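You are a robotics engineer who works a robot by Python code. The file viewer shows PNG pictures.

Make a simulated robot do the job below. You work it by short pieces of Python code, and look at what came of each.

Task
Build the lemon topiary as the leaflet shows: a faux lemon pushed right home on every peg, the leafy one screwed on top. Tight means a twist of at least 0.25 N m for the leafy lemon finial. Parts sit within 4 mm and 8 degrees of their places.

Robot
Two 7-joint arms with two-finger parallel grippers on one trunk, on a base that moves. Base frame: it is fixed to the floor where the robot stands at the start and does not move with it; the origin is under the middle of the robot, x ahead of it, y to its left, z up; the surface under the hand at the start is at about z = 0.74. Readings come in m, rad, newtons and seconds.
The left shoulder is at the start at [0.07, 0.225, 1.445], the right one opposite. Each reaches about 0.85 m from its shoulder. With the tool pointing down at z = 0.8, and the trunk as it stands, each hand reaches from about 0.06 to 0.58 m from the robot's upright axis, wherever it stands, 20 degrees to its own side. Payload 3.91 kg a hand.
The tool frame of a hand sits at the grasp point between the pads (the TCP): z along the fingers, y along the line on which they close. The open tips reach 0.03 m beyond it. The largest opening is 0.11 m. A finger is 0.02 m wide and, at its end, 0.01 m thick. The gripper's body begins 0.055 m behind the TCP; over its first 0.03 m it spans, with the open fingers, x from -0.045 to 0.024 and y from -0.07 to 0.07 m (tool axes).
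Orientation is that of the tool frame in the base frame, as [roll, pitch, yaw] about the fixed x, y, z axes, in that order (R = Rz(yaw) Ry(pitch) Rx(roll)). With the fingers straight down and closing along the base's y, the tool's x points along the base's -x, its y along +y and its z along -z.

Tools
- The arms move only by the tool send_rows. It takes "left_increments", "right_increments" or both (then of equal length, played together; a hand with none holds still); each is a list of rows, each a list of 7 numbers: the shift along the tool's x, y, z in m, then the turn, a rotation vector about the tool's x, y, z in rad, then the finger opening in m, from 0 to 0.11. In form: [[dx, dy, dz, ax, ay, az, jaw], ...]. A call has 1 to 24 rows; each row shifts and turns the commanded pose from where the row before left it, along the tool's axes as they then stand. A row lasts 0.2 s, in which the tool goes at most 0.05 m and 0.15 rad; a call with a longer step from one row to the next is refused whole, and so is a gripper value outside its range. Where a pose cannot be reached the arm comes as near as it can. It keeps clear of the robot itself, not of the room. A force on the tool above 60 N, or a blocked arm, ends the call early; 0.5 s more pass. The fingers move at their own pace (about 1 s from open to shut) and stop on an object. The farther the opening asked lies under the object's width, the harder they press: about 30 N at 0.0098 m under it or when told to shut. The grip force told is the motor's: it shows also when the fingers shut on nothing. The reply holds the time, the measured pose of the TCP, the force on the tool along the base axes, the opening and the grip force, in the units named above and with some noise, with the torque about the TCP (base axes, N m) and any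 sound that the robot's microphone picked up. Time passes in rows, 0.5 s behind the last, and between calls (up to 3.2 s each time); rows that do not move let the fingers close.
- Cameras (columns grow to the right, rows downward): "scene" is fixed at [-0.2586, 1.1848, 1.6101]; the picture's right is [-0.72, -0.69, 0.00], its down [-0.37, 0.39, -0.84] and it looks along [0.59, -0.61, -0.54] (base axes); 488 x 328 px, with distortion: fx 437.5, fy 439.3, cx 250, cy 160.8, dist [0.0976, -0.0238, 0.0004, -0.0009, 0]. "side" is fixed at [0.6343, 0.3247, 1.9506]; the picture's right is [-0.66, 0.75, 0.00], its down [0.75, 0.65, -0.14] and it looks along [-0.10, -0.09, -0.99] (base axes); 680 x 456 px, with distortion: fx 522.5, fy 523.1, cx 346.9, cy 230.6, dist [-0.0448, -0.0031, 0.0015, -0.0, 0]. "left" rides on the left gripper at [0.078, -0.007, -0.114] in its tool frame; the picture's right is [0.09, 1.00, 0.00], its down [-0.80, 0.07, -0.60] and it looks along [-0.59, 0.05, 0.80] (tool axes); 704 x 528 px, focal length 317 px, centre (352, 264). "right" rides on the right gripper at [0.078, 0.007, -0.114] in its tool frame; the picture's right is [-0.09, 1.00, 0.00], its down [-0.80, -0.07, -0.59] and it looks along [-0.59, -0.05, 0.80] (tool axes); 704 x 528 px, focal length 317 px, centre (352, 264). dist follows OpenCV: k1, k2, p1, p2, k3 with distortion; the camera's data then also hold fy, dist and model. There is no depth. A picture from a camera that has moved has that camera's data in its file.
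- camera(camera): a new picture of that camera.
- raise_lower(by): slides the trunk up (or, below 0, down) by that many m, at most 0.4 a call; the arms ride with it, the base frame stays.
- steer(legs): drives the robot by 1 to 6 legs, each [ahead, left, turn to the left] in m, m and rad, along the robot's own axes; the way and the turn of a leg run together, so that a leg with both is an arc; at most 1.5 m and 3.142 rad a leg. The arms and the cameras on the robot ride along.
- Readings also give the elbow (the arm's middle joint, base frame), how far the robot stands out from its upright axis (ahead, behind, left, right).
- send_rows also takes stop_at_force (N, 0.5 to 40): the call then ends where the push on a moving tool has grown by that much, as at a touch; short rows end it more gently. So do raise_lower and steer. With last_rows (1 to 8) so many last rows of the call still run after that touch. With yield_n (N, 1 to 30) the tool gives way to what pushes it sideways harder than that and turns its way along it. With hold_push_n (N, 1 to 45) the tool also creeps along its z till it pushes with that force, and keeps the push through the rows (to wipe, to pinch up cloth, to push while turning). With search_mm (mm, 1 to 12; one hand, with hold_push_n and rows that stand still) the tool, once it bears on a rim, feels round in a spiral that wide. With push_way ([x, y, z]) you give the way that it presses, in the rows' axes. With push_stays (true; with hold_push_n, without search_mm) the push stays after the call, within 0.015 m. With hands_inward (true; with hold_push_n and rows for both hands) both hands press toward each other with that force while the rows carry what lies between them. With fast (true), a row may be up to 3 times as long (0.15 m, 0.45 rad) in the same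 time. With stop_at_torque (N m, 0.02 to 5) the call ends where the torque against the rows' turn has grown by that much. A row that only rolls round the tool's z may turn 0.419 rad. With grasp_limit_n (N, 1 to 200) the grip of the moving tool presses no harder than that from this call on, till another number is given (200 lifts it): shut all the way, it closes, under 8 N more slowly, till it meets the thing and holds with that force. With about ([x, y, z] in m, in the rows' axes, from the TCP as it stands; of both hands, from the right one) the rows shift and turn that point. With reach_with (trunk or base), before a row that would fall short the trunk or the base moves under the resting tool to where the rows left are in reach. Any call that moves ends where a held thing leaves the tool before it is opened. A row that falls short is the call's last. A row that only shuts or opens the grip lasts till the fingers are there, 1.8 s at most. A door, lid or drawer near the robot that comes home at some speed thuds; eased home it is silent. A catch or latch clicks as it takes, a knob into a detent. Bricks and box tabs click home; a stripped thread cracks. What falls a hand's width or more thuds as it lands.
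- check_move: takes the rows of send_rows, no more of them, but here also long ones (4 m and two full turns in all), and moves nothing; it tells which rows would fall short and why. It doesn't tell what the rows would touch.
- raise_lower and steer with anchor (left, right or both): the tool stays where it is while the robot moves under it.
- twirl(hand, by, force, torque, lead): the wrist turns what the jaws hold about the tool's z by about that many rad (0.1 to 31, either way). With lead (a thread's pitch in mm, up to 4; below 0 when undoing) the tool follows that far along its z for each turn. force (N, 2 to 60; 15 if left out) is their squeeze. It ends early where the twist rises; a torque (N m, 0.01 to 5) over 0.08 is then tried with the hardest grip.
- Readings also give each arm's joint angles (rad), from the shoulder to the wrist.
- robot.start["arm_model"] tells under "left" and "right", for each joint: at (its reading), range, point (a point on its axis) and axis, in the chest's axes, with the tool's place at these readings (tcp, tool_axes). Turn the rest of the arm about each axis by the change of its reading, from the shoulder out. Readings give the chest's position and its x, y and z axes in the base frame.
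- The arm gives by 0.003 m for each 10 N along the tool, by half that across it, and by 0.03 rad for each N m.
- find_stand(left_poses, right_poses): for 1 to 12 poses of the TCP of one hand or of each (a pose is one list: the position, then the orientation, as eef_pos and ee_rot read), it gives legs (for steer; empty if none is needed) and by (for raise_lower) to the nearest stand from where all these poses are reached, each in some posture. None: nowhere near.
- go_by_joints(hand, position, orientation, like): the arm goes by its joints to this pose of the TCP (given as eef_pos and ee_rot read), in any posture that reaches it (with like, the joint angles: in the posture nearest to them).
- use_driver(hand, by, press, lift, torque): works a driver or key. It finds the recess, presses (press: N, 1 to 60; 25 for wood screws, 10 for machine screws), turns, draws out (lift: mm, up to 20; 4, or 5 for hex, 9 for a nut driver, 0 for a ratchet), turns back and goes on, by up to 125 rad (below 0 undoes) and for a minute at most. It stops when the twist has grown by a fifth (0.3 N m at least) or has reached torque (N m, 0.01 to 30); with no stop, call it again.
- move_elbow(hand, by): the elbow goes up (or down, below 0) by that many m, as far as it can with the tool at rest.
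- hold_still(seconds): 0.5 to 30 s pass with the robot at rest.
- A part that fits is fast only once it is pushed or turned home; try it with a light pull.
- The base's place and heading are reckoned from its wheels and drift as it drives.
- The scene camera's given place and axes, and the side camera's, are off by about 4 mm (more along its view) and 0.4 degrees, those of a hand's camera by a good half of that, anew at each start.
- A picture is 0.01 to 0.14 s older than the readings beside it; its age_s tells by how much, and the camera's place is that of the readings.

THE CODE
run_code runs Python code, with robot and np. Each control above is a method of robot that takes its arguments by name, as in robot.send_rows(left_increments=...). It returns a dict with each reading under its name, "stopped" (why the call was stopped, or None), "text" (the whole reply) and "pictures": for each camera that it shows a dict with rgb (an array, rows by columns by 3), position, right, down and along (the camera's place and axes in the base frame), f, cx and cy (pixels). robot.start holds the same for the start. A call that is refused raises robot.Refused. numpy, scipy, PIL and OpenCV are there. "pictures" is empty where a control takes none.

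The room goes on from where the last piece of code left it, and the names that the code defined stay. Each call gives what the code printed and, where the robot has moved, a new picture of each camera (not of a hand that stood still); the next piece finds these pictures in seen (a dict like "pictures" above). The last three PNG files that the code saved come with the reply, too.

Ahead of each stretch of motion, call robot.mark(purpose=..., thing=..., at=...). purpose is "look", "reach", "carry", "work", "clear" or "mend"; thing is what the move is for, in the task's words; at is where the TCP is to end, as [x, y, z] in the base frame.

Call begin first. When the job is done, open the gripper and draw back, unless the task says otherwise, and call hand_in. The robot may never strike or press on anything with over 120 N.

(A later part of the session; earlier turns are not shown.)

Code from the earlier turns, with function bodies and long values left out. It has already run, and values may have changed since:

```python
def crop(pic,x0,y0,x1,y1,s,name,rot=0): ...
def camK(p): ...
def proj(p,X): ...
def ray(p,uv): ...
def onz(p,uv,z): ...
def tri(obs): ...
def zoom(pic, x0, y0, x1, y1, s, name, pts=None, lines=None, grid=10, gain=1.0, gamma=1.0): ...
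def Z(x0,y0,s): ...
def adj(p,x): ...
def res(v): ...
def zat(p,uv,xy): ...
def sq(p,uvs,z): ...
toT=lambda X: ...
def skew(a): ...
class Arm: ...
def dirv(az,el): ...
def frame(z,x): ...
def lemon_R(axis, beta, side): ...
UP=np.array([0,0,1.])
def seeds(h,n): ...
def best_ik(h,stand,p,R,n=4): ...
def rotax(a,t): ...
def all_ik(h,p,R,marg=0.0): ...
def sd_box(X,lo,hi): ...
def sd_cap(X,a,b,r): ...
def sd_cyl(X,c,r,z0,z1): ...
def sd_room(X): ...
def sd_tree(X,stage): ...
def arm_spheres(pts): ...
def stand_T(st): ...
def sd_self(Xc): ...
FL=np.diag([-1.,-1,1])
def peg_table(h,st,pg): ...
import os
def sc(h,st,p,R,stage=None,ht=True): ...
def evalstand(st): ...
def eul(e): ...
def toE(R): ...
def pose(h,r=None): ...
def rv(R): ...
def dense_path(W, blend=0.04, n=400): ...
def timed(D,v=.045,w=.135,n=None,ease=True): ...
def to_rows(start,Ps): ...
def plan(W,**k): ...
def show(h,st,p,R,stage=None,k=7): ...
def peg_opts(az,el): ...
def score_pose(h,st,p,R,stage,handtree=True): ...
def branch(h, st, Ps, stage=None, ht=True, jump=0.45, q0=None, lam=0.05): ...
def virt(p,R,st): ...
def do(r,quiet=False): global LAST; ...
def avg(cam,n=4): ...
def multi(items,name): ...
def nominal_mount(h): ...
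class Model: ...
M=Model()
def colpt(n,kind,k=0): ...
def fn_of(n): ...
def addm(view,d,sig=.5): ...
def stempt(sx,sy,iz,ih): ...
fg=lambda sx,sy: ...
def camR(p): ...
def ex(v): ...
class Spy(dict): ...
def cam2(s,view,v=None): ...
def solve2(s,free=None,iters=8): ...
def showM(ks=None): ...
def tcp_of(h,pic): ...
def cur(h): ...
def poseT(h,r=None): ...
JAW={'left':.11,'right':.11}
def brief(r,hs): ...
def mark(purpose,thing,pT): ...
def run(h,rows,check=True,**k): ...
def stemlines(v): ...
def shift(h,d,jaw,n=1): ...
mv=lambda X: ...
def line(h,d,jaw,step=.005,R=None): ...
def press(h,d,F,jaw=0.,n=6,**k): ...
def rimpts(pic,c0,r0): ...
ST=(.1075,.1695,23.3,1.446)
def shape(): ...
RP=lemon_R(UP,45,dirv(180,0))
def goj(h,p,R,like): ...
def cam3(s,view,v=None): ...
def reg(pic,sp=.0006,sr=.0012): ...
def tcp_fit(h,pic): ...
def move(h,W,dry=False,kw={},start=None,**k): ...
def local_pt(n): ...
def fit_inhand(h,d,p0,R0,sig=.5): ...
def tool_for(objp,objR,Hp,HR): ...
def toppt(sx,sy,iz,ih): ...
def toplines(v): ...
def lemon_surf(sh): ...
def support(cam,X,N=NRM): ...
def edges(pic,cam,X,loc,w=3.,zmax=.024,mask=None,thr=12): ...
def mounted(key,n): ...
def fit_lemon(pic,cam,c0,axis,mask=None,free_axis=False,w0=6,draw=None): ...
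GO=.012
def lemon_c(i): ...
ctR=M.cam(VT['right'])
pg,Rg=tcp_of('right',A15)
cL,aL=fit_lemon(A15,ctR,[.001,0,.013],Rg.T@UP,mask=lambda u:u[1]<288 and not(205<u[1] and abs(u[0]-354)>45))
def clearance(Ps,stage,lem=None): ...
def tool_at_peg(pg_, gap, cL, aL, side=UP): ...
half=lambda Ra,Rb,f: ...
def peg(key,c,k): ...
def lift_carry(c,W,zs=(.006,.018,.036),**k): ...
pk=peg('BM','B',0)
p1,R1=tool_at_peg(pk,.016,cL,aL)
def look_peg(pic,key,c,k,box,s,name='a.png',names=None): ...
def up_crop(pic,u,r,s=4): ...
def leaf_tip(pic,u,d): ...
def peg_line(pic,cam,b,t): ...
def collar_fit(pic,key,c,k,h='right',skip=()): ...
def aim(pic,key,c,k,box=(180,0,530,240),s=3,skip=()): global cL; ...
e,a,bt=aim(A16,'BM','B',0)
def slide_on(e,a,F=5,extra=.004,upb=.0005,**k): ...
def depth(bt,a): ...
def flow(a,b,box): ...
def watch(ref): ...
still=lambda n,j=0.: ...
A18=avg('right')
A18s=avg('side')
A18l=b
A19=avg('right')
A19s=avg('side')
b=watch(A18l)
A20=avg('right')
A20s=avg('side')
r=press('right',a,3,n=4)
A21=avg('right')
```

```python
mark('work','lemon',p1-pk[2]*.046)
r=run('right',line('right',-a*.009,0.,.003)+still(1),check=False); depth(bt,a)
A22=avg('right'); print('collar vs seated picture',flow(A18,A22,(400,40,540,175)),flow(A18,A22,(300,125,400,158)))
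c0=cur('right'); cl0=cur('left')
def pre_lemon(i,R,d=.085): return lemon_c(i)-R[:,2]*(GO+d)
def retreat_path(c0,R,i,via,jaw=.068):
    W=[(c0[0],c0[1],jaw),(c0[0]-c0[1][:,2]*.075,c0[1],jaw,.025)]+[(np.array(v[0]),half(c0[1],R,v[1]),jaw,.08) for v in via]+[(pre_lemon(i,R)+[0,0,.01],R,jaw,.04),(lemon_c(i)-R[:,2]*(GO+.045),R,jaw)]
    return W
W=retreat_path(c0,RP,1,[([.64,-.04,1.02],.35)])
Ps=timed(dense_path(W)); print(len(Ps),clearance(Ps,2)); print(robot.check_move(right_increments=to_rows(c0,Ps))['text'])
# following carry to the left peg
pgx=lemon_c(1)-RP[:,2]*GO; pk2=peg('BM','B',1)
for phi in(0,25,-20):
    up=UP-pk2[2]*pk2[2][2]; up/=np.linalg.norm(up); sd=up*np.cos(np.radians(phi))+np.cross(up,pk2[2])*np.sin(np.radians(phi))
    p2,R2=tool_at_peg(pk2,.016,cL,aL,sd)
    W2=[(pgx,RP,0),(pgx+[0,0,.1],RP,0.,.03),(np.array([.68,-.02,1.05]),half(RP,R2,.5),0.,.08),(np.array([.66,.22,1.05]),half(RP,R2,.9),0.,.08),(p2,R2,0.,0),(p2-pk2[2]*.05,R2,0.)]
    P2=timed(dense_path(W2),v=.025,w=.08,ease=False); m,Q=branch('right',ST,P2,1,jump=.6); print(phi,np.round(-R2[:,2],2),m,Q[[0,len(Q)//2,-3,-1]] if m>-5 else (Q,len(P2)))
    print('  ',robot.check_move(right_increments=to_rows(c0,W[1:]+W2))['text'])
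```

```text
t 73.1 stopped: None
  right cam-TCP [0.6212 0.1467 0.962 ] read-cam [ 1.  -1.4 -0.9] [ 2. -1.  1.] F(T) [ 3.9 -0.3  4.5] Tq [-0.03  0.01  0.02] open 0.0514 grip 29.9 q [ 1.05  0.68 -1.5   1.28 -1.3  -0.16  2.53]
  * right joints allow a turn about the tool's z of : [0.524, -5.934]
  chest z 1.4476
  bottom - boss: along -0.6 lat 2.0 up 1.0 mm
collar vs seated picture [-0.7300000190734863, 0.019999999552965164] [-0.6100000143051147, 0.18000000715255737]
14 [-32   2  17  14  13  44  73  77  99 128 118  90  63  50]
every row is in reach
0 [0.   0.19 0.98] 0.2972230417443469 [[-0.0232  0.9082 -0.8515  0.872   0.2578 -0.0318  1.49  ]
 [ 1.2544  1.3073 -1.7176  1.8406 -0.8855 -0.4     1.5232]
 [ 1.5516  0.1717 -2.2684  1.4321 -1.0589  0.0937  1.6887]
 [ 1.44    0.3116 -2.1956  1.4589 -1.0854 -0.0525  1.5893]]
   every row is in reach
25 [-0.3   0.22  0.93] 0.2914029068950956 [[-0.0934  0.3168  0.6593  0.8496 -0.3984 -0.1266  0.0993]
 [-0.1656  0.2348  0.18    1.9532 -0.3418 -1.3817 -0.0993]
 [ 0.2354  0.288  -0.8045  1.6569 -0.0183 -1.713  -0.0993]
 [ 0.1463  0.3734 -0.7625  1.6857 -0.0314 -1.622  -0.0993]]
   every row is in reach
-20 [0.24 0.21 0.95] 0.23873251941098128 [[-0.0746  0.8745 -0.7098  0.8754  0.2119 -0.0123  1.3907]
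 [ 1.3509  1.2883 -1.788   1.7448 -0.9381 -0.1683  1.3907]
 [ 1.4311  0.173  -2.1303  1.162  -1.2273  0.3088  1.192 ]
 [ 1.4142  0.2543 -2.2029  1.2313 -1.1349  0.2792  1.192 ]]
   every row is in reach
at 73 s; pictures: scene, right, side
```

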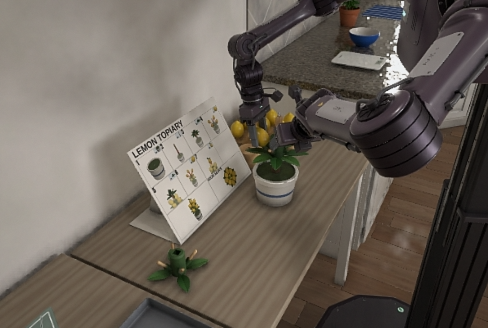

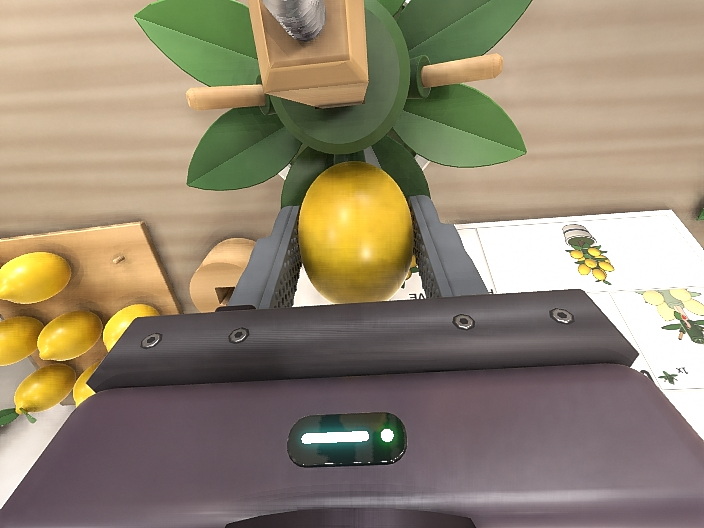

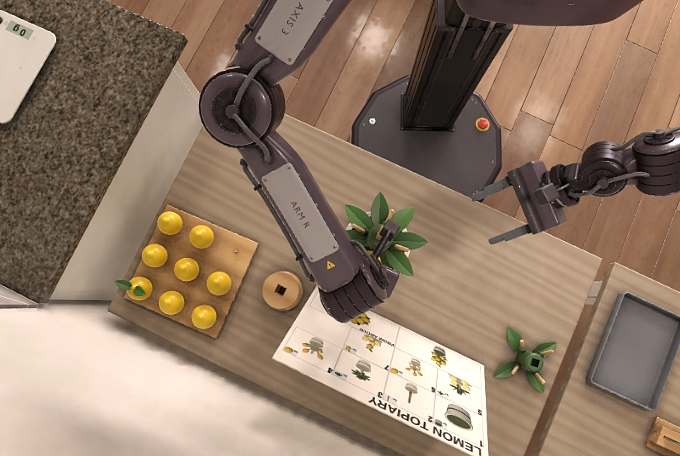

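```python
def to_lemon_path(c0,R,i,via,pre=np.zeros(3),jaw=.068,up=.085):
    s=(c0[0]+pre,c0[1],jaw); tg=lemon_c(i)-R[:,2]*GO
    W=[s,(c0[0]-c0[1][:,2]*up,c0[1],jaw,.025)]+[(np.array(v[0]),half(c0[1],R,v[1]),jaw,.08) for v in via]+[(tg-R[:,2]*.11,R,jaw,.04),(tg-R[:,2]*.02,R,jaw)]
    Ps=[s]+timed(dense_path(W))[:-1]+[(tg-R[:,2]*d,R,jaw) for d in(.016,.005,0)]
    return to_rows(s,Ps),Ps
rows,Ps=to_lemon_path(c0,RP,1,[([.65,-.05,1.03],.35)],pre=-a*.003); print(len(rows),clearance(Ps,2),max(np.linalg.norm(x[:3]) for x in rows))
Stop=np.r_[M.v['S'][:2],M.v['zt'][0]+M.v['Ss'][0]]; azS=225+np.degrees(M.v['S'][2]); RS=lemon_R(UP,45,dirv(azS,0))@FL
park=np.array([.52,.545,.98])
PL=timed(dense_path([(cl0[0],cl0[1],.07),(park,RS,.07)]),n=len(rows)); rowsL=to_rows(cl0,PL)
print(robot.check_move(right_increments=rows,left_increments=rowsL)['text'])
rowsL=[[0,0,0,0,0,0,.07]]+to_rows(cl0,timed(dense_path([(cl0[0],cl0[1],.07),(park,RS,.07)]),n=len(rows)-1))
mark('clear','lemon',Ps[4][0])
r=do(robot.send_rows(right_increments=rows[:1]),True)
mark('reach','lemon',Ps[-1][0])
r=do(robot.send_rows(right_increments=rows[1:],left_increments=rowsL[1:]),True); brief(r,['right','left']); JAW['right']=.068
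def see_lemon(i,draw=None):
    pic=avg('right',3); pn,Rn=tcp_of('right',pic)
    c,ax=fit_lemon(pic,ctR,Rn.T@(lemon_c(i)-pn),Rn.T@UP,mask=lambda u:u[1]<288,draw=draw); print('  by pose',Rn.T@(lemon_c(i)-pn)); return c
cpre=see_lemon(1)
```

```text
18 [-33 -33   2  27  25  23  44  78  87  99 125 132 102  68  44  30  22  18] 0.04331806185412111
every row is in reach
t 79.6 stopped: None
  right cam-TCP [ 0.6921 -0.2197  0.7896] read-cam [-0.1 -0.4 -1. ] [-2.  1. -1.] F(T) [-0.1 -0.5 -0.3] Tq [0.02 0.04 0.  ] open 0.0685 grip 0.0 q [ 0.41  0.83 -1.92  0.59  0.48 -0.17  2.21]
  left cam-TCP [0.5186 0.5461 0.9832] read-cam [ 1.6 -0.1  1.9] [ 1. -1. -1.] F(T) [0.7 0.1 0.6] Tq [-0.04  0.    0.  ] open 0.0703 grip 0.0 q [ 0.84  0.96 -1.63  1.73 -0.01 -0.56 -1.74]
  * left joints allow a turn about the tool's z of : [1.745, -6.283]
  * right joints allow a turn about the tool's z of : [5.236, -5.585]
  chest z 1.4457
  lemon fit [-0.001   0.0002  0.0113] axis [-0.703   0.0012 -0.7112] n 37 rms 0.3
  by pose [0.0006 0.0007 0.01  ]
at 80 s; pictures: scene, right, left, side
```

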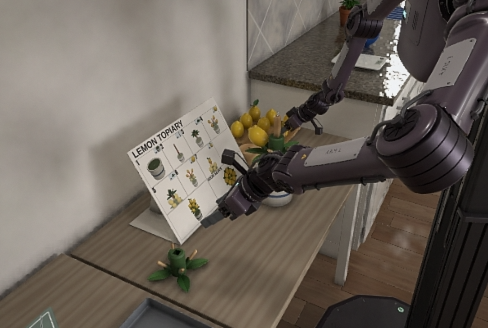

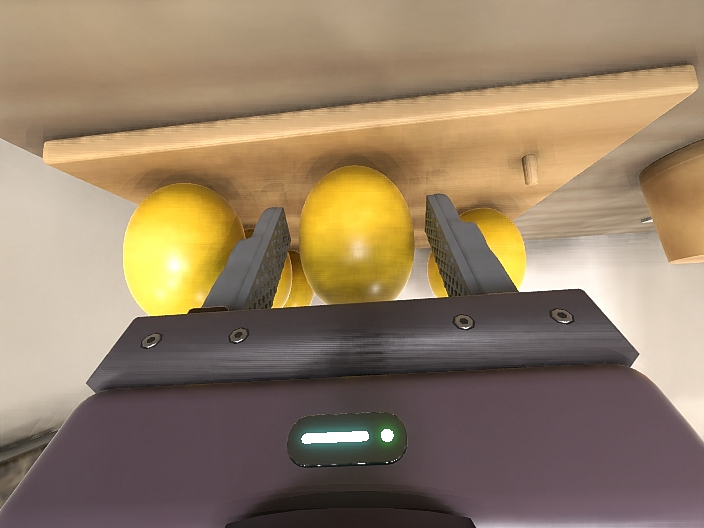

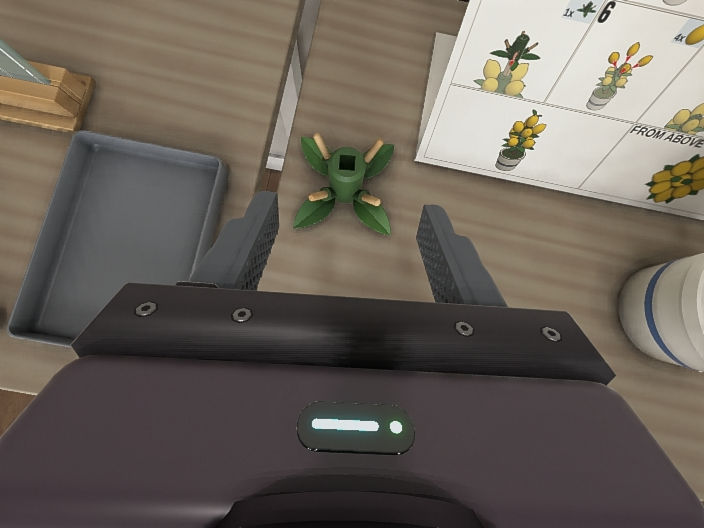

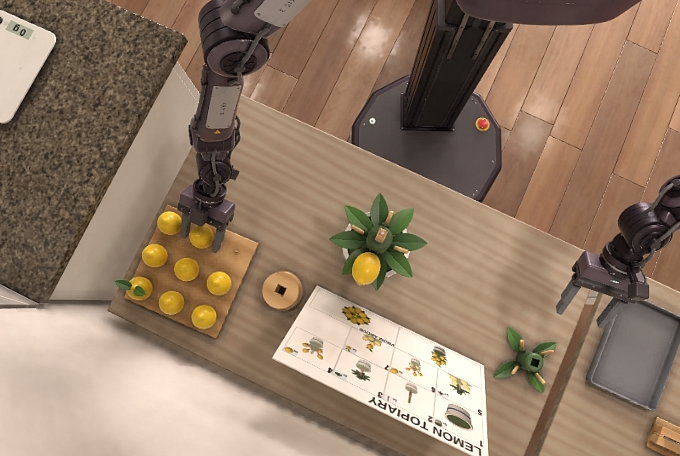

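```python
def grab(cpre):
    global cL,aL,pg,Rg
    d=np.array([cpre[0]+.001,cpre[1],cpre[2]-.013]); d[np.abs(d)<[.003,.0012,.003]]=0
    rows=([[*map(float,d*.8),0,0,0,.062]] if d.any() else [])+still(1)
    r=run('right',rows,check=False)
    pic=avg('right',3); pg,Rg=tcp_of('right',pic)
    c0=cpre-d*.8; c0[1]=0
    cL,aL=fit_lemon(pic,ctR,c0,Rg.T@UP,mask=lambda u:u[1]<288 and not(205<u[1] and abs(u[0]-354)>45),w0=4)
    return r
r=grab(cpre)
pk=peg('BM','B',1); p1,R1=tool_at_peg(pk,.016,cL,aL)
W=[(pg+[0,0,.09],Rg,0.,.035),(np.array([.68,-.04,1.04]),half(Rg,R1,.45),0.,.08),(np.array([.655,.23,1.05]),half(Rg,R1,.88),0.,.06),(p1,R1,0.)]
rows,Ps=lift_carry((pg,Rg),W,zs=(.007,.022)); print(len(rows),clearance(Ps,2,cL),clearance(Ps,1,cL))
mark('carry','lemon',p1-pk[2]*.046)
if r['right_opening']>.049 and clearance(Ps,2,cL)[2:-3].min()>8:
    r=run('right',rows)
    if r: A23=avg('right'); e,a,bt=aim(A23,'BM','B',1)
```

```text
t 80.8 stopped: None
  right cam-TCP [ 0.6908 -0.2203  0.79  ] read-cam [ 0.7 -0.9 -1.3] [-1.  0. -1.] F(T) [ 0.4 -0.5  1.9] Tq [ 0.01  0.03 -0.03] open 0.0514 grip 30.2 q [ 0.41  0.83 -1.92  0.59  0.49 -0.17  2.21]
  * left_mean force : [-0.27, 0.08, 0.06]
  * right_mean force : [0.18, 0.17, 0.84]
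  * right joints allow a turn about the tool's z of : [5.236, -5.585]
  chest z 1.4457
  lemon fit [-0.0009  0.0001  0.0106] axis [-0.7055 -0.001  -0.7087] n 25 rms 0.14
19 [ 12  27  48  88 121 127 127 107  96  83  52  26  19  18  19   9 -16 -35 -36] [ 12  27  48  88 121 127 137 142 130 114  93  65  49  45  58  58  33  16  11]
t 85.1 stopped: None
  right cam-TCP [0.5605 0.2473 0.9854] read-cam [ 0.8 -0.4 -0.3] [ 0.  2. -1.] F(T) [ 0.2 -0.1  0.3] Tq [-0.   -0.01  0.04] open 0.0514 grip 30.4 q [ 1.37  0.29 -1.97  1.4  -1.28 -0.13  1.56]
  * right joints allow a turn about the tool's z of : [1.571, -4.887]
  chest z 1.4471
  collar fit: leaves ['B_l2', 'B_l3', 'B_l4', 'B_l5'] peg 4 d [ 0.  -0.1  2.1] [-0.  -0.   0.2] rms 1.77
  lemon fit [-0.0013  0.0002  0.0117] axis [-0.7055 -0.001  -0.7087] n 19 rms 0.14
  bottom - tip: along 16.9 lat -0.2 up -2.5 mm; axis off 0.3 deg
at 85 s; pictures: scene, right, side, a.png
```

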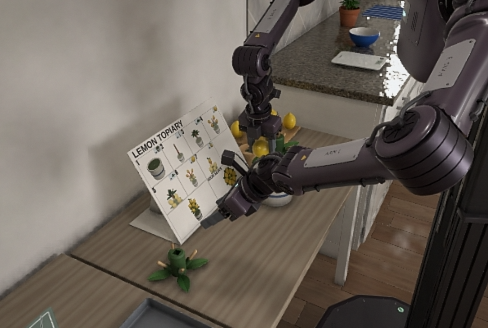

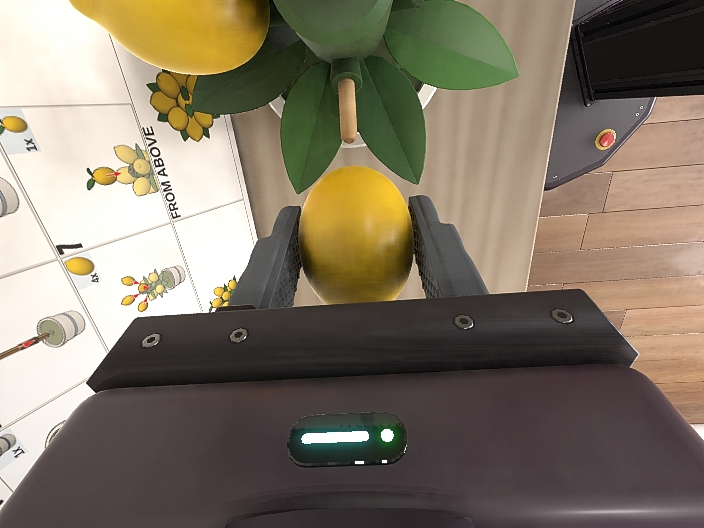

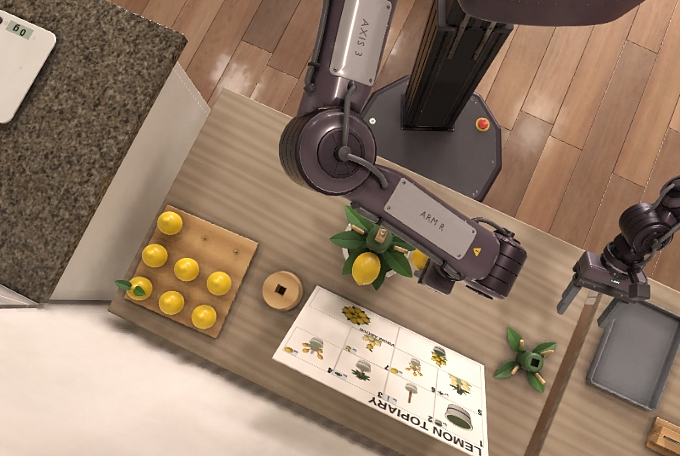

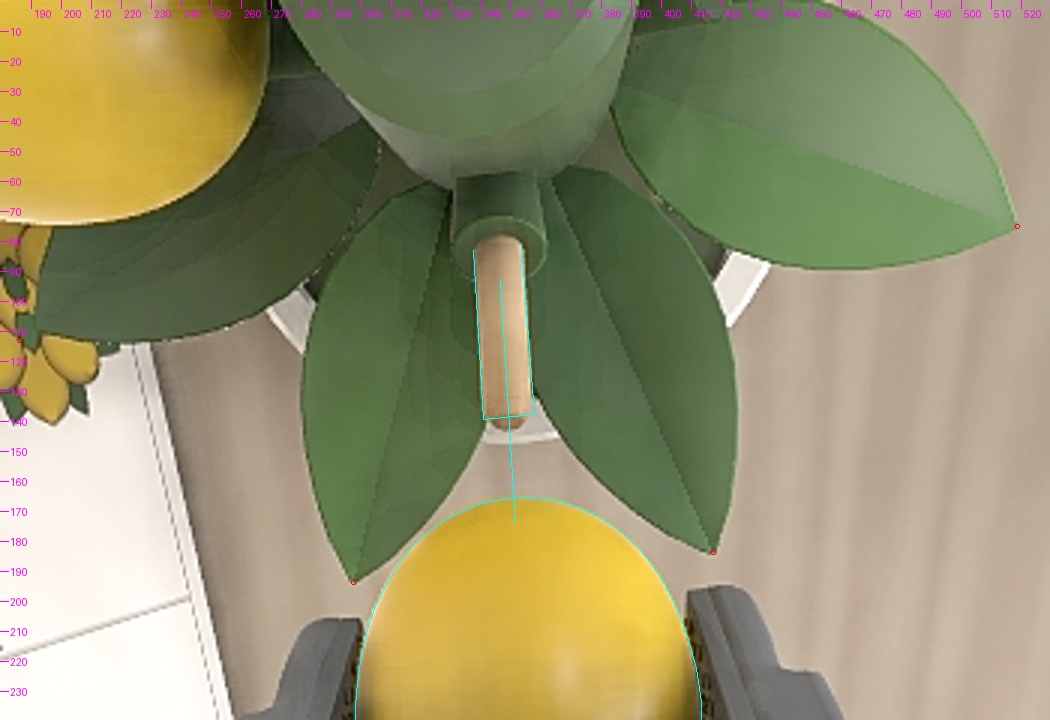

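```python
e,a,bt=aim(A23,'BM','B',1,skip=(2,)); os.remove('a.png')
mark('work','lemon',p1-pk[2]*.046)
r=slide_on(e,a,F=11,extra=.004,upb=-.0003); depth(bt,a)
A24=avg('right'); zoom(A24,270,110,440,230,4,'a.png',gamma=.7)
```

```text
collar fit: leaves ['B_l3', 'B_l4', 'B_l5'] peg 4 d [-0.1 -0.7  1. ] [-0.   0.5 -0.3] rms 0.35
  lemon fit [-0.0013  0.0002  0.0117] axis [-0.7055 -0.001  -0.7087] n 19 rms 0.14
  bottom - tip: along 18.0 lat 0.2 up -2.0 mm; axis off 0.5 deg
t 88.2 stopped: None
  right cam-TCP [0.5589 0.2065 0.9595] read-cam [ 1.1 -1.9  1.2] [2. 3. 0.] F(T) [-0.5  3.8  5.7] Tq [ 0.01  0.04 -0.05] open 0.0514 grip 30.1 q [ 1.33  0.39 -2.01  1.45 -1.21 -0.18  1.5 ]
  * right joints allow a turn about the tool's z of : [1.571, -4.712]
  chest z 1.4479
  bottom - boss: along -0.1 lat 1.1 up 0.1 mm
at 88 s; pictures: scene, right, side, a.png
```

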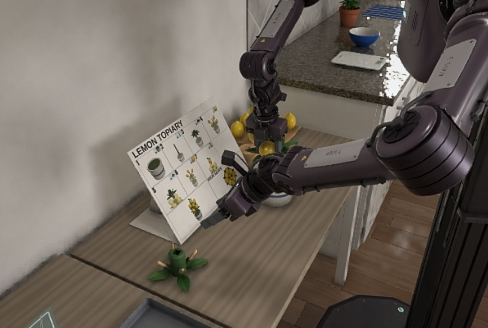

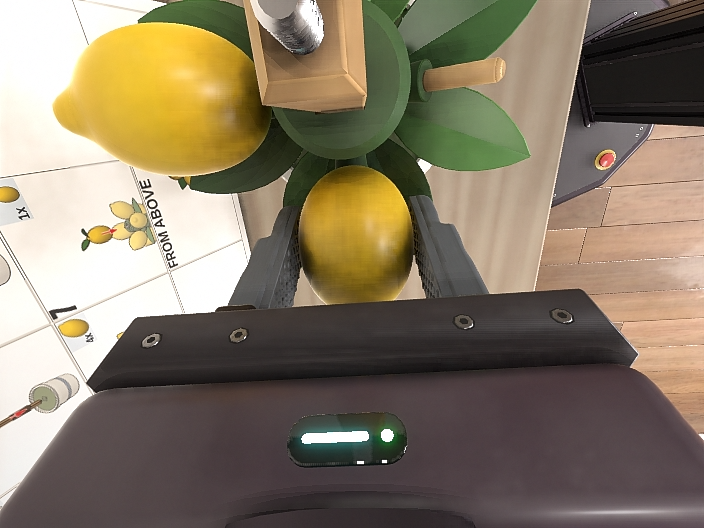

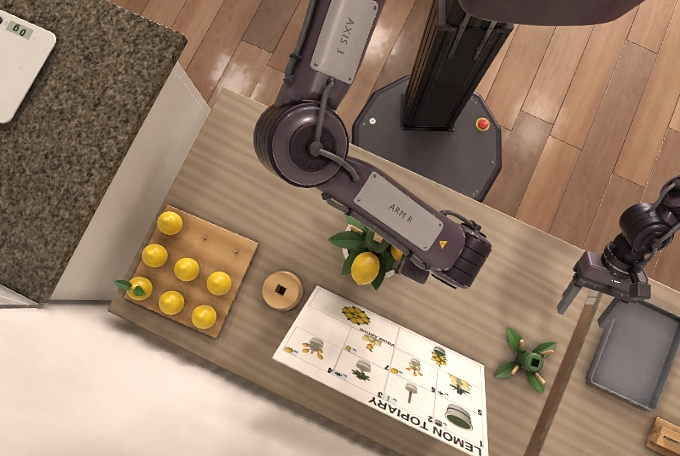

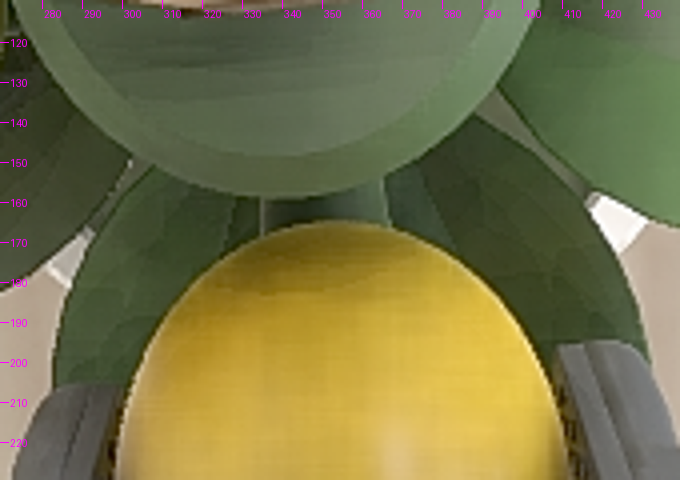

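```python
c0=cur('right'); a_last=a
def side_of(a,phi):
    up=UP-a*a[2]; up/=np.linalg.norm(up); return up*np.cos(np.radians(phi))+np.cross(up,a)*np.sin(np.radians(phi))
def dz(W,z): return [(np.array(w[0])+[0,0,z],)+tuple(w[1:]) for w in W]
def ok(rows): 
    t=robot.check_move(right_increments=rows)['text']; return 'OK' if t.startswith('every') else t[28:150]
DZ=.046
for i,k,via in((0,2,[.56,-.10,1.04]),(5,3,[.66,-.06,1.0]),(5,2,[.60,-.08,1.05]),(0,3,[.62,-.12,1.0])):
  for beta,fl in((45,0),(30,0)) if k==2 else ((45,0),(45,1),(20,0)):
    for phi in(0,25,-25):
        Rp=lemon_R(UP,beta,dirv(180,0))@(FL if fl else np.eye(3)); cl=np.array([0,0,.012]); al=Rp.T@UP; pk2=peg('BM','B',k)
        p2,R2=tool_at_peg(pk2,.016,cl,al,side_of(pk2[2],phi)); g=lemon_c(i)-Rp[:,2]*GO
        Wb=[(c0[0]+[0,0,.1],c0[1],.07),(np.array([.62,-.04,1.06]),half(c0[1],Rp,.5),.07)]
        W2=[(g,Rp,0),(g+[0,0,.09],Rp,0.,.03),(np.array(via),half(Rp,R2,.6),0.,.08),(p2,R2,0.,0),(p2-pk2[2]*.05,R2,0.)]
        P2=timed(dense_path(W2),v=.025,w=.08,ease=False); m,Q=branch('right',ST[:3]+(1.446-DZ,),P2,1,jump=.6)
        print(i,k,beta,fl,phi,round(m,2),np.round(Q[-1],1) if m>-5 else '',ok(to_rows(c0,Wb+dz(W2,DZ))))
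```

```text
0 2 45 0 0 -8  OK
0 2 45 0 25 0.03 [-0.4  0.3  0.   2.1 -1.1 -1.1 -1.2] OK
0 2 45 0 -25 -8   row 6, 7 (row 6: joint 6, 7 at its end (1 is at the shoulder); short by 0.103 m and 0.419 rad; another posture of the arm
0 2 30 0 0 -9  OK
0 2 30 0 25 -8  OK
0 2 30 0 -25 -8   row 6, 7 (row 6: joint 7 at its end (1 is at the shoulder); short by 0.121 m and 0.489 rad; another posture of the arm re
5 3 45 0 0 -8   row 6 (row 6: the arm would meet the robot's body; short by 0.115 m and 0.576 rad; another posture of the arm reaches the
5 3 45 0 25 -8   row 6, 7 (row 6: joint 6 at its end (1 is at the shoulder); short by 0.062 m and 0.384 rad; another posture of the arm re
5 3 45 0 -25 0.02 [-0.4  0.2  0.3  2.1 -1.1 -1.1  2.7] OK
5 3 45 1 0 0.4 [ 1.3  1.1 -2.   1.9 -0.9 -0.2  1.1] OK
5 3 45 1 25 -9  OK
5 3 45 1 -25 -9  OK
5 3 20 0 0 -8   row 6, 7 (row 6: joint 5, 7 at its end (1 is at the shoulder); short by 0.099 m and 0.506 rad; another posture of the arm
5 3 20 0 25 -8   row 5, 6, 7 (row 5: joint 5, 7 at its end (1 is at the shoulder); short by 0.008 m and 0.052 rad; another posture of the 
5 3 20 0 -25 0.07 [-0.4  0.5  0.3  1.9 -1.2 -0.4  2.9] OK
5 2 45 0 0 0.05 [ 1.4  0.7 -2.1  2.1 -1.  -0.6  0.1] OK
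5 2 45 0 25 0.12 [-0.4  0.3  0.   2.1 -1.1 -1.1 -1.2] OK
5 2 45 0 -25 -8   row 6, 7 (row 6: joint 6, 7 at its end (1 is at the shoulder); short by 0.103 m and 0.419 rad; another posture of the arm
5 2 30 0 0 0.16 [ 0.1  0.8 -0.8  2.1 -0.9 -1.4 -0.9] OK
5 2 30 0 25 0.11 [ 0.6  1.1 -1.5  2.2 -0.2 -1.1 -0.7] OK
5 2 30 0 -25 -8   row 6, 7 (row 6: joint 5, 7 at its end (1 is at the shoulder); short by 0.11 m and 0.436 rad; another posture of the arm 
0 3 45 0 0 -8   row 6, 7 (row 6: joint 5, 7 at its end (1 is at the shoulder); short by 0.146 m and 0.593 rad; another posture of the arm
0 3 45 0 25 -8   row 5, 6, 7 (row 5: joint 5, 7 at its end (1 is at the shoulder); short by 0.022 m and 0.122 rad; another posture of the 
0 3 45 0 -25 0.02 [-0.4  0.2  0.3  2.1 -1.1 -1.1  2.7] OK
0 3 45 1 0 0.23 [ 0.9  1.2 -1.4  1.9 -1.  -0.3  1. ] OK
0 3 45 1 25 -9  OK
0 3 45 1 -25 -9  OK
0 3 20 0 0 -8   row 6, 7 (row 6: joint 5, 7 at its end (1 is at the shoulder); short by 0.105 m and 0.419 rad; another posture of the arm
0 3 20 0 25 -8   row 6, 7 (row 6: joint 5, 7 at its end (1 is at the shoulder); short by 0.165 m and 0.82 rad; another posture of the arm 
0 3 20 0 -25 0.07 [-0.4  0.5  0.3  1.9 -1.2 -0.4  2.9] OK
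at 88 s; pictures: scene, side
```

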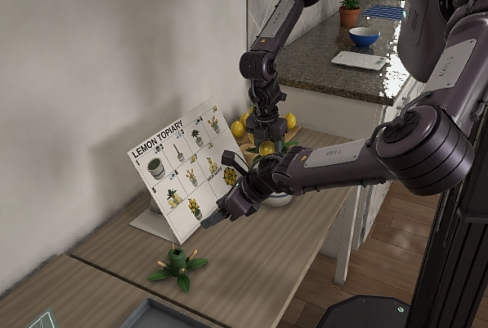

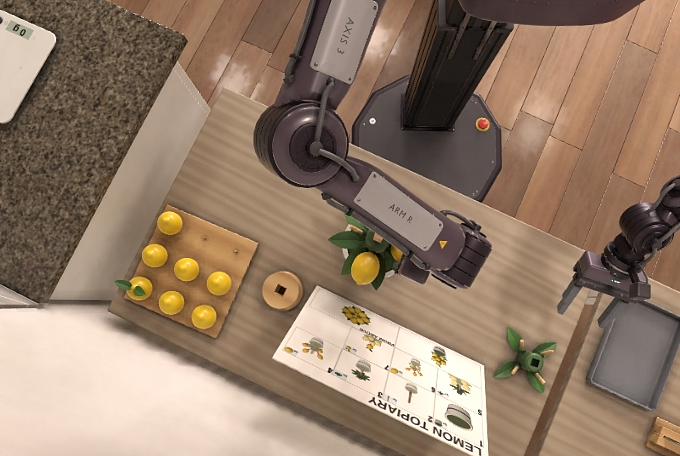

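```python
s=(c0[0]-a_last*.003,c0[1],.068); tg=lemon_c(5)-RP[:,2]*GO; hi=tg+[0,0,DZ]
W=[s,(c0[0]-c0[1][:,2]*.09,c0[1],.068,.025),(np.array([.665,.22,1.065]),half(c0[1],RP,.15),.068,.06),(np.array([.705,-.05,1.04]),half(c0[1],RP,.55),.068,.08),(hi-RP[:,2]*.07,RP,.068,.04),(hi,RP,.068)]
Ps=timed(dense_path(W)); rows=to_rows(s,Ps); print(len(rows),clearance(Ps,2),ok(rows))
if ok(rows)=='OK' and clearance(Ps,2)[2:].min()>10:
    mark('clear','lemon',W[1][0]); r=do(robot.send_rows(right_increments=still(1,.068)),True)
    mark('reach','lemon',tg); r=run('right',rows)
    pn=cur('right')[0]; print(pn-hi)
    if np.abs(pn-hi)[:2].max()<.005:
        r=do(robot.raise_lower(by=float(tg[2]-pn[2])),True); brief(r,['right','left']); cpre=see_lemon(5)
```

```text
19 [-35   0  34  40  43  40  34  33  52  82  97  97  98 103 102  84  65  59  56] OK
t 95.0 stopped: None
  right cam-TCP [ 0.7679 -0.1408  0.836 ] read-cam [ 1.9  0.4 -1.8] [-1. -2.  2.] F(T) [-0.2  0.9  0.7] Tq [ 0.   -0.02 -0.01] open 0.0683 grip 0.2 q [ 0.76  0.88 -2.08  0.84  0.28 -0.29  2.22]
  * right joints allow a turn about the tool's z of : [5.411, -5.585]
  chest z 1.4452
[ 0.0005 -0.0039 -0.0006]
t 96.2 stopped: None
  right cam-TCP [ 0.7664 -0.1405  0.79  ] read-cam [ 2.9 -1.4 -0.8] [-2. -1.  2.] F(T) [-1.   0.6  0.6] Tq [-0.01 -0.03  0.  ] open 0.0683 grip 0.0 q [ 0.76  0.87 -2.09  0.83  0.28 -0.29  2.23]
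  left cam-TCP [0.5206 0.5453 0.9382] read-cam [-1.4  0.2  1.8] [ 1. -0. -2.] F(T) [ 0.1 -0.4  0. ] Tq [0.01 0.03 0.01] open 0.0703 grip 0.1 q [ 0.83  0.96 -1.63  1.73 -0.01 -0.56 -1.74]
  chest z 1.4024
  lemon fit [-0.001   0.0033  0.0133] axis [-0.7064  0.0036 -0.7078] n 40 rms 0.29
  by pose [-0.0012  0.0037  0.0124]
at 96 s; pictures: scene, right, left, side
```

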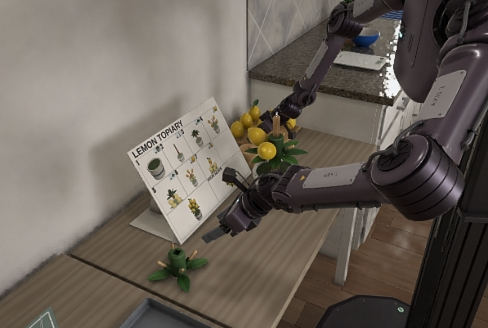

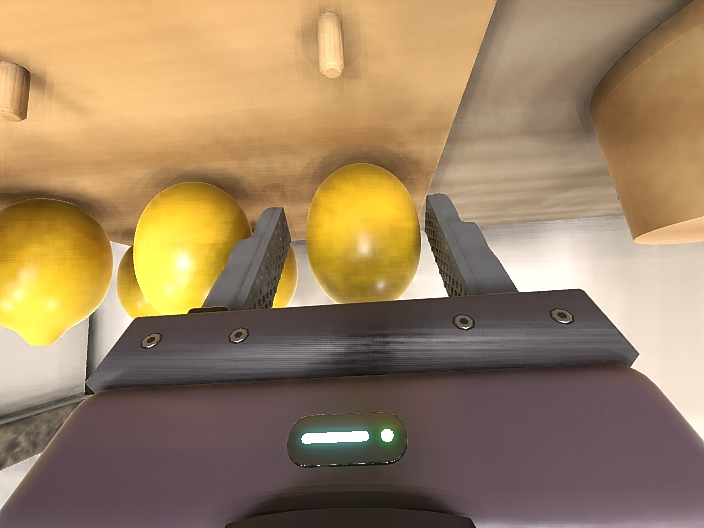

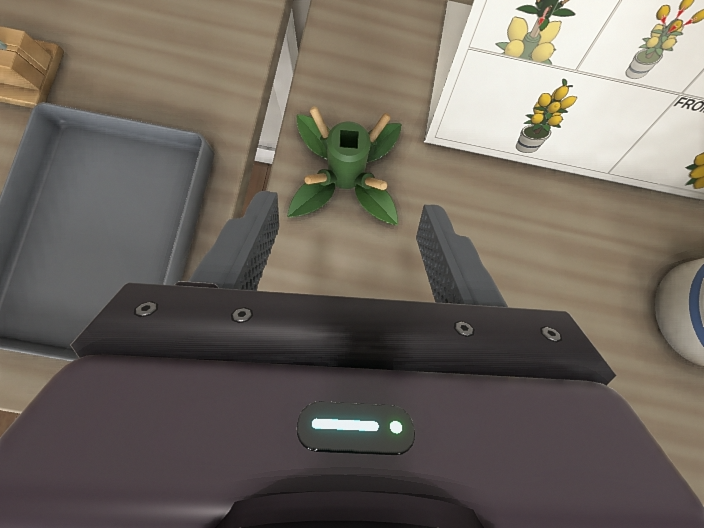

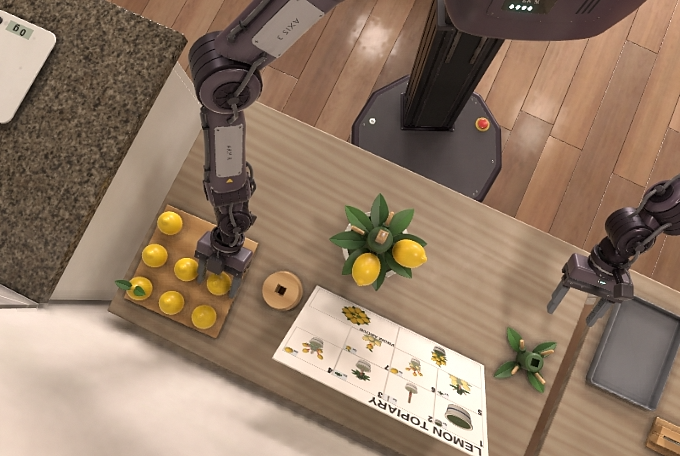

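```python
r=grab(cpre)
pk=peg('BM','B',2); p1,R1=tool_at_peg(pk,.016,cL,aL)
Rm=lemon_R(UP,20,dirv(215,0))@ex([0,0,0]); Rm=frame(-dirv(205,65),dirv(265,0))
W=[(pg+[0,0,.085],Rg,0.,.035),(np.array([.58,-.09,.98]),Rm,0.,.1),(np.array([.45,.07,1.02]),half(Rm,R1,.85),0.,.05),(p1,R1,0.)]
rows,Ps=lift_carry((pg,Rg),W,zs=(.007,.022)); cc=clearance(Ps,2,cL); print(len(rows),cc,clearance(Ps,1,cL))
ext=rows+line('right',-pk[2]*.055,0.,.02,R1); print(ok(ext[:24]) if len(ext)<=24 else ok(to_rows((pg,Rg),Ps[1::2]+[(p1,R1,0),(p1-pk[2]*.055,R1,0)])))
```

```text
t 98.3 stopped: None
  right cam-TCP [ 0.7673 -0.1375  0.7921] read-cam [ 0.8 -0.6 -0.2] [ 1. -1. -2.] F(T) [ 0.2 -0.2  0.1] Tq [ 0.02  0.04 -0.02] open 0.0513 grip 30.4 q [ 0.76  0.88 -2.09  0.85  0.27 -0.3   2.22]
  * right joints allow a turn about the tool's z of : [5.411, -5.585]
  chest z 1.4023
  lemon fit [-0.0012 -0.0001  0.0124] axis [-0.7058 -0.0046 -0.7084] n 25 rms 0.23
28 [ 13  28  49  74  74  76  82  91 101  93  88  88  92  98  93  80  66  52  38  25  11   2   3   3   0 -17 -33 -36] [ 13  28  49  74  74  76  82  91 101 110 112 116 118 111 103  94  83  73  65  60  56  55  53  53  53  36  18  11]
OK
at 98 s; pictures: scene, right, side
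```

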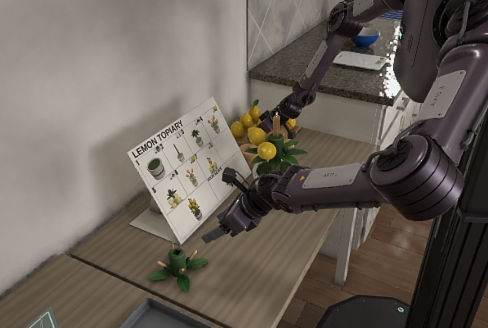

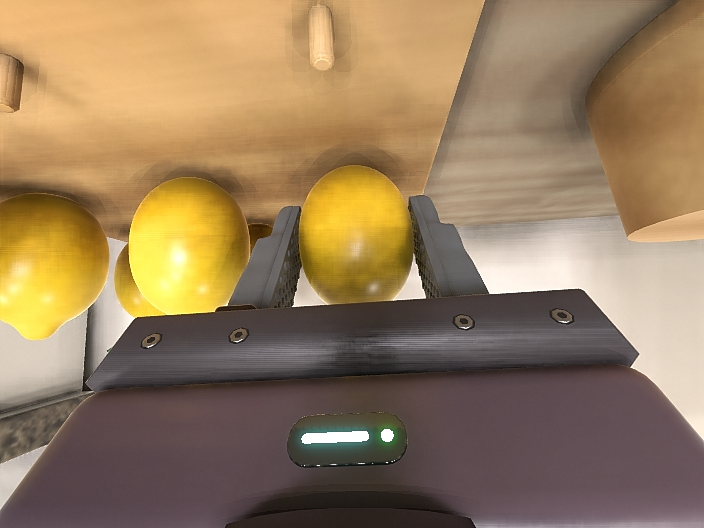

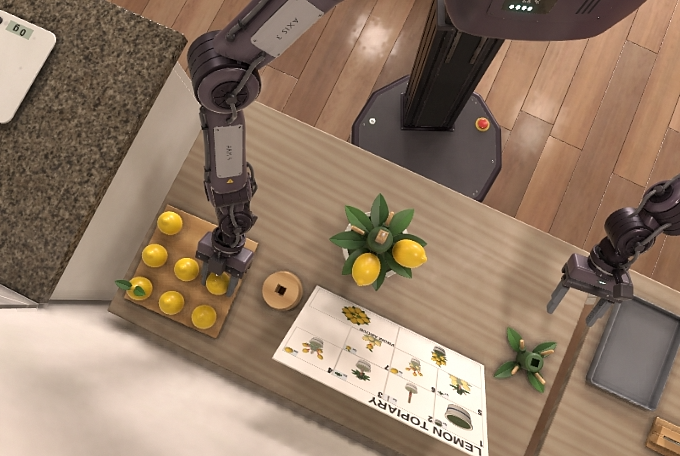

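```python
rows,Ps=lift_carry((pg,Rg),W,zs=(.007,.022),w=.17); print(len(rows))
mark('carry','lemon',p1-pk[2]*.046)
r=run('right',rows,fast=True)
if r: A25=avg('right'); e,a,bt=aim(A25,'BM','B',2)
```

```text
24
t 104.2 stopped: None
  right cam-TCP [0.4595 0.1441 0.9874] read-cam [ 3.4 -0.  -0.3] [-1. -1.  1.] F(T) [-0.2  0.3 -1. ] Tq [-0.02 -0.02  0.  ] open 0.0513 grip 29.6 q [ 1.28  0.78 -1.9   2.21 -1.29 -0.66  0.24]
  * right joints allow a turn about the tool's z of : [2.793, -3.491]
  chest z 1.4028
  collar fit: leaves ['B_l4', 'B_l5', 'B_l6', 'B_l7'] peg 4 d [-1.1  1.   1.9] [-1.1  0.1 -0.4] rms 0.39
  lemon fit [-0.0017 -0.0001  0.0134] axis [-0.7058 -0.0046 -0.7084] n 23 rms 0.39
  bottom - tip: along 15.3 lat 3.2 up -1.6 mm; axis off 0.8 deg
at 104 s; pictures: scene, right, side, a.png
```

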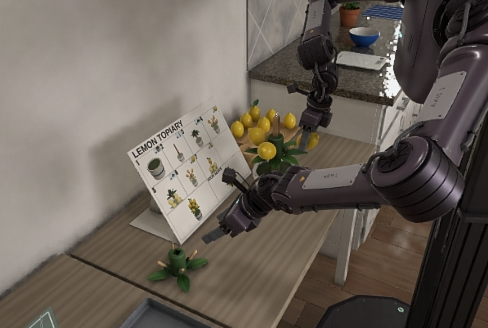

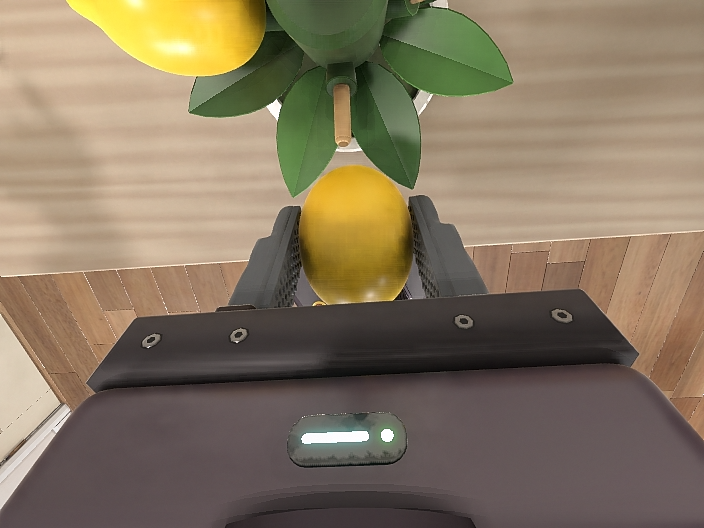

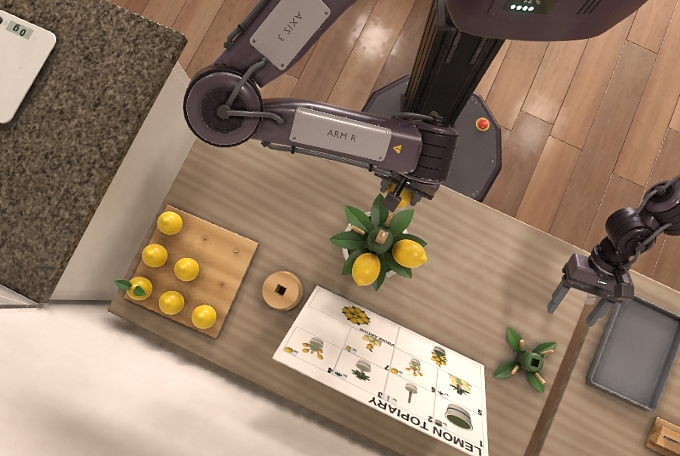

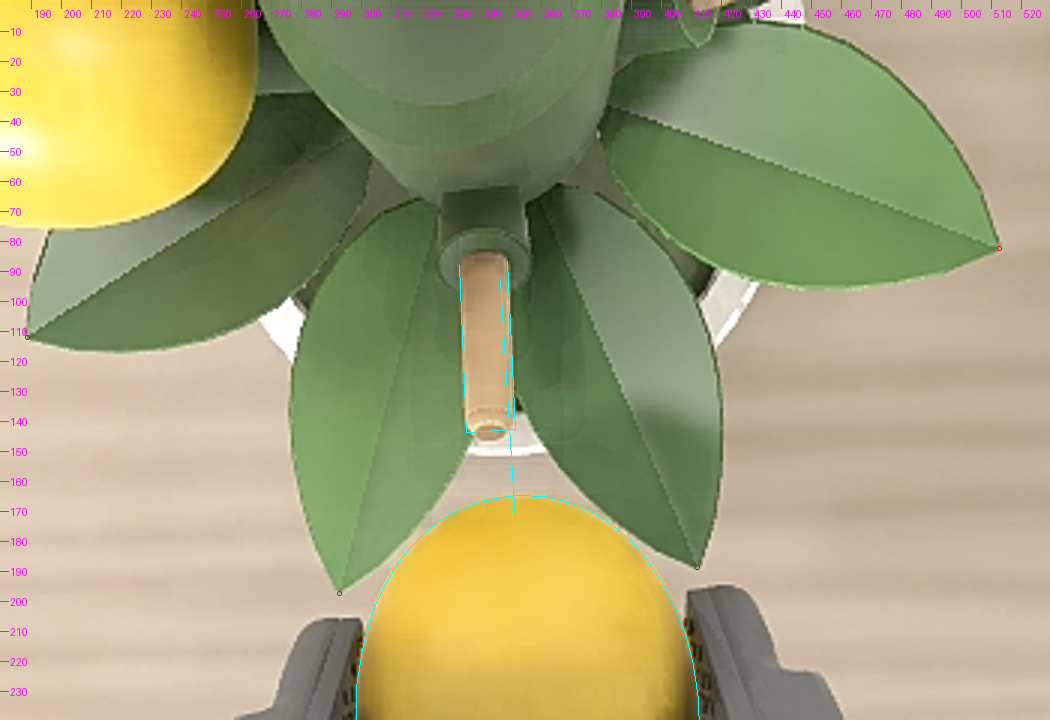

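```python
mark('work','lemon',p1-pk[2]*.046)
r=slide_on(e,a,F=11,extra=.004,upb=-.0003); depth(bt,a)
A26=avg('right'); zoom(A26,270,110,440,230,3,'a.png',gamma=.7)
# plan: next lemon with the hand rolled over, to the right peg
c0=cur('right'); a_last=a; RPF=RP@FL
rows,Ps=to_lemon_path(c0,RPF,0,[([.50,-.06,1.02],.45)],pre=-a*.003); print(len(rows),clearance(Ps,2),ok(rows))
pk2=peg('BM','B',3); g=Ps[-1][0]; p2,R2=tool_at_peg(pk2,.016,np.array([0,0,.012]),RPF.T@UP)
W2=[(g+[0,0,.085],RPF,0.,.035),(np.array([.61,-.10,1.0]),half(RPF,R2,.7),0.,.08),(p2,R2,0.)]
rows2,Ps2=lift_carry((g,RPF),W2,zs=(.007,.022)); print(len(rows2),clearance(Ps2,1,np.array([0,0,.012])),ok(to_rows(c0,Ps[1::2]+Ps2[::2]+[(p2,R2,0),(p2-pk2[2]*.055,R2,0)])))
```

```text
t 107.1 stopped: None
  right cam-TCP [0.4996 0.1473 0.9617] read-cam [ 1.  -1.9 -1.3] [2. 1. 2.] F(T) [-2.2  0.5  1.9] Tq [-0.02  0.03 -0.02] open 0.0513 grip 29.9 q [ 1.26  0.81 -1.9   2.06 -1.16 -0.64  0.03]
  * right joints allow a turn about the tool's z of : [3.142, -3.316]
  chest z 1.4029
  bottom - boss: along -2.1 lat -0.8 up 0.5 mm
20 [-32 -33   1  26  20  15  30  62  98 116 138 144 106  72  42  31  31  30  22  18] OK
18 [ 11  26  31  37  62  86 111 136 156 166 165 152 128 100  69  41  24  11] OK
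at 107 s; pictures: scene, right, side, a.png
```

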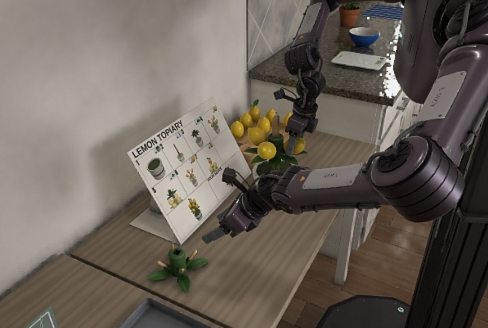

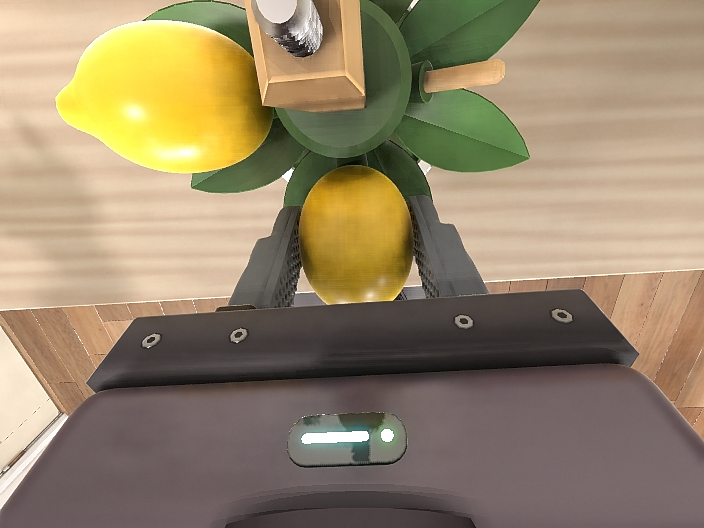

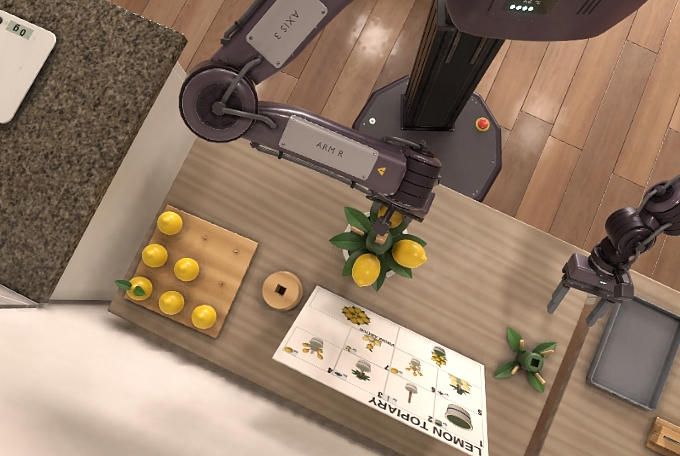

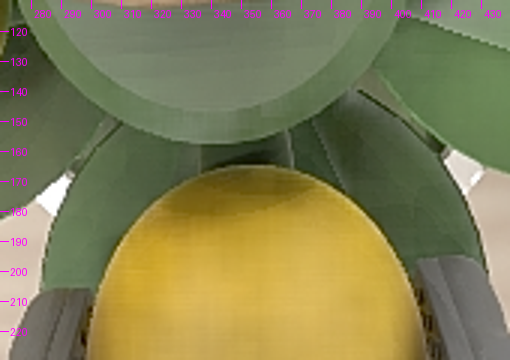

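```python
rows,Ps=to_lemon_path(c0,RPF,0,[([.50,-.06,1.03],.45)],pre=-a*.002,up=.09)
mark('clear','lemon',Ps[4][0]); r=do(robot.send_rows(right_increments=rows[:1]),True)
mark('reach','lemon',Ps[-1][0]); r=run('right',rows[1:])
cpre=see_lemon(0,draw=(270,150,440,310,4,'a.png'))
```

```text
t 113.2 stopped: None
  right cam-TCP [ 0.6913 -0.2987  0.79  ] read-cam [ 1.6 -2.  -0.7] [0. 0. 1.] F(T) [-0.3  0.6 -0.3] Tq [ 0.03 -0.02 -0.02] open 0.0685 grip 0.1 q [ 0.46  0.99 -2.1   0.64  0.58 -0.12 -0.79]
  * right joints allow a turn about the tool's z of : [6.283, -2.443]
  chest z 1.3988
  lemon fit [0.0013 0.0002 0.0129] axis [ 0.7061 -0.0032 -0.7081] n 50 rms 0.15
  by pose [0.0013 0.0001 0.0124]
at 113 s; pictures: scene, right, side, a.png
```

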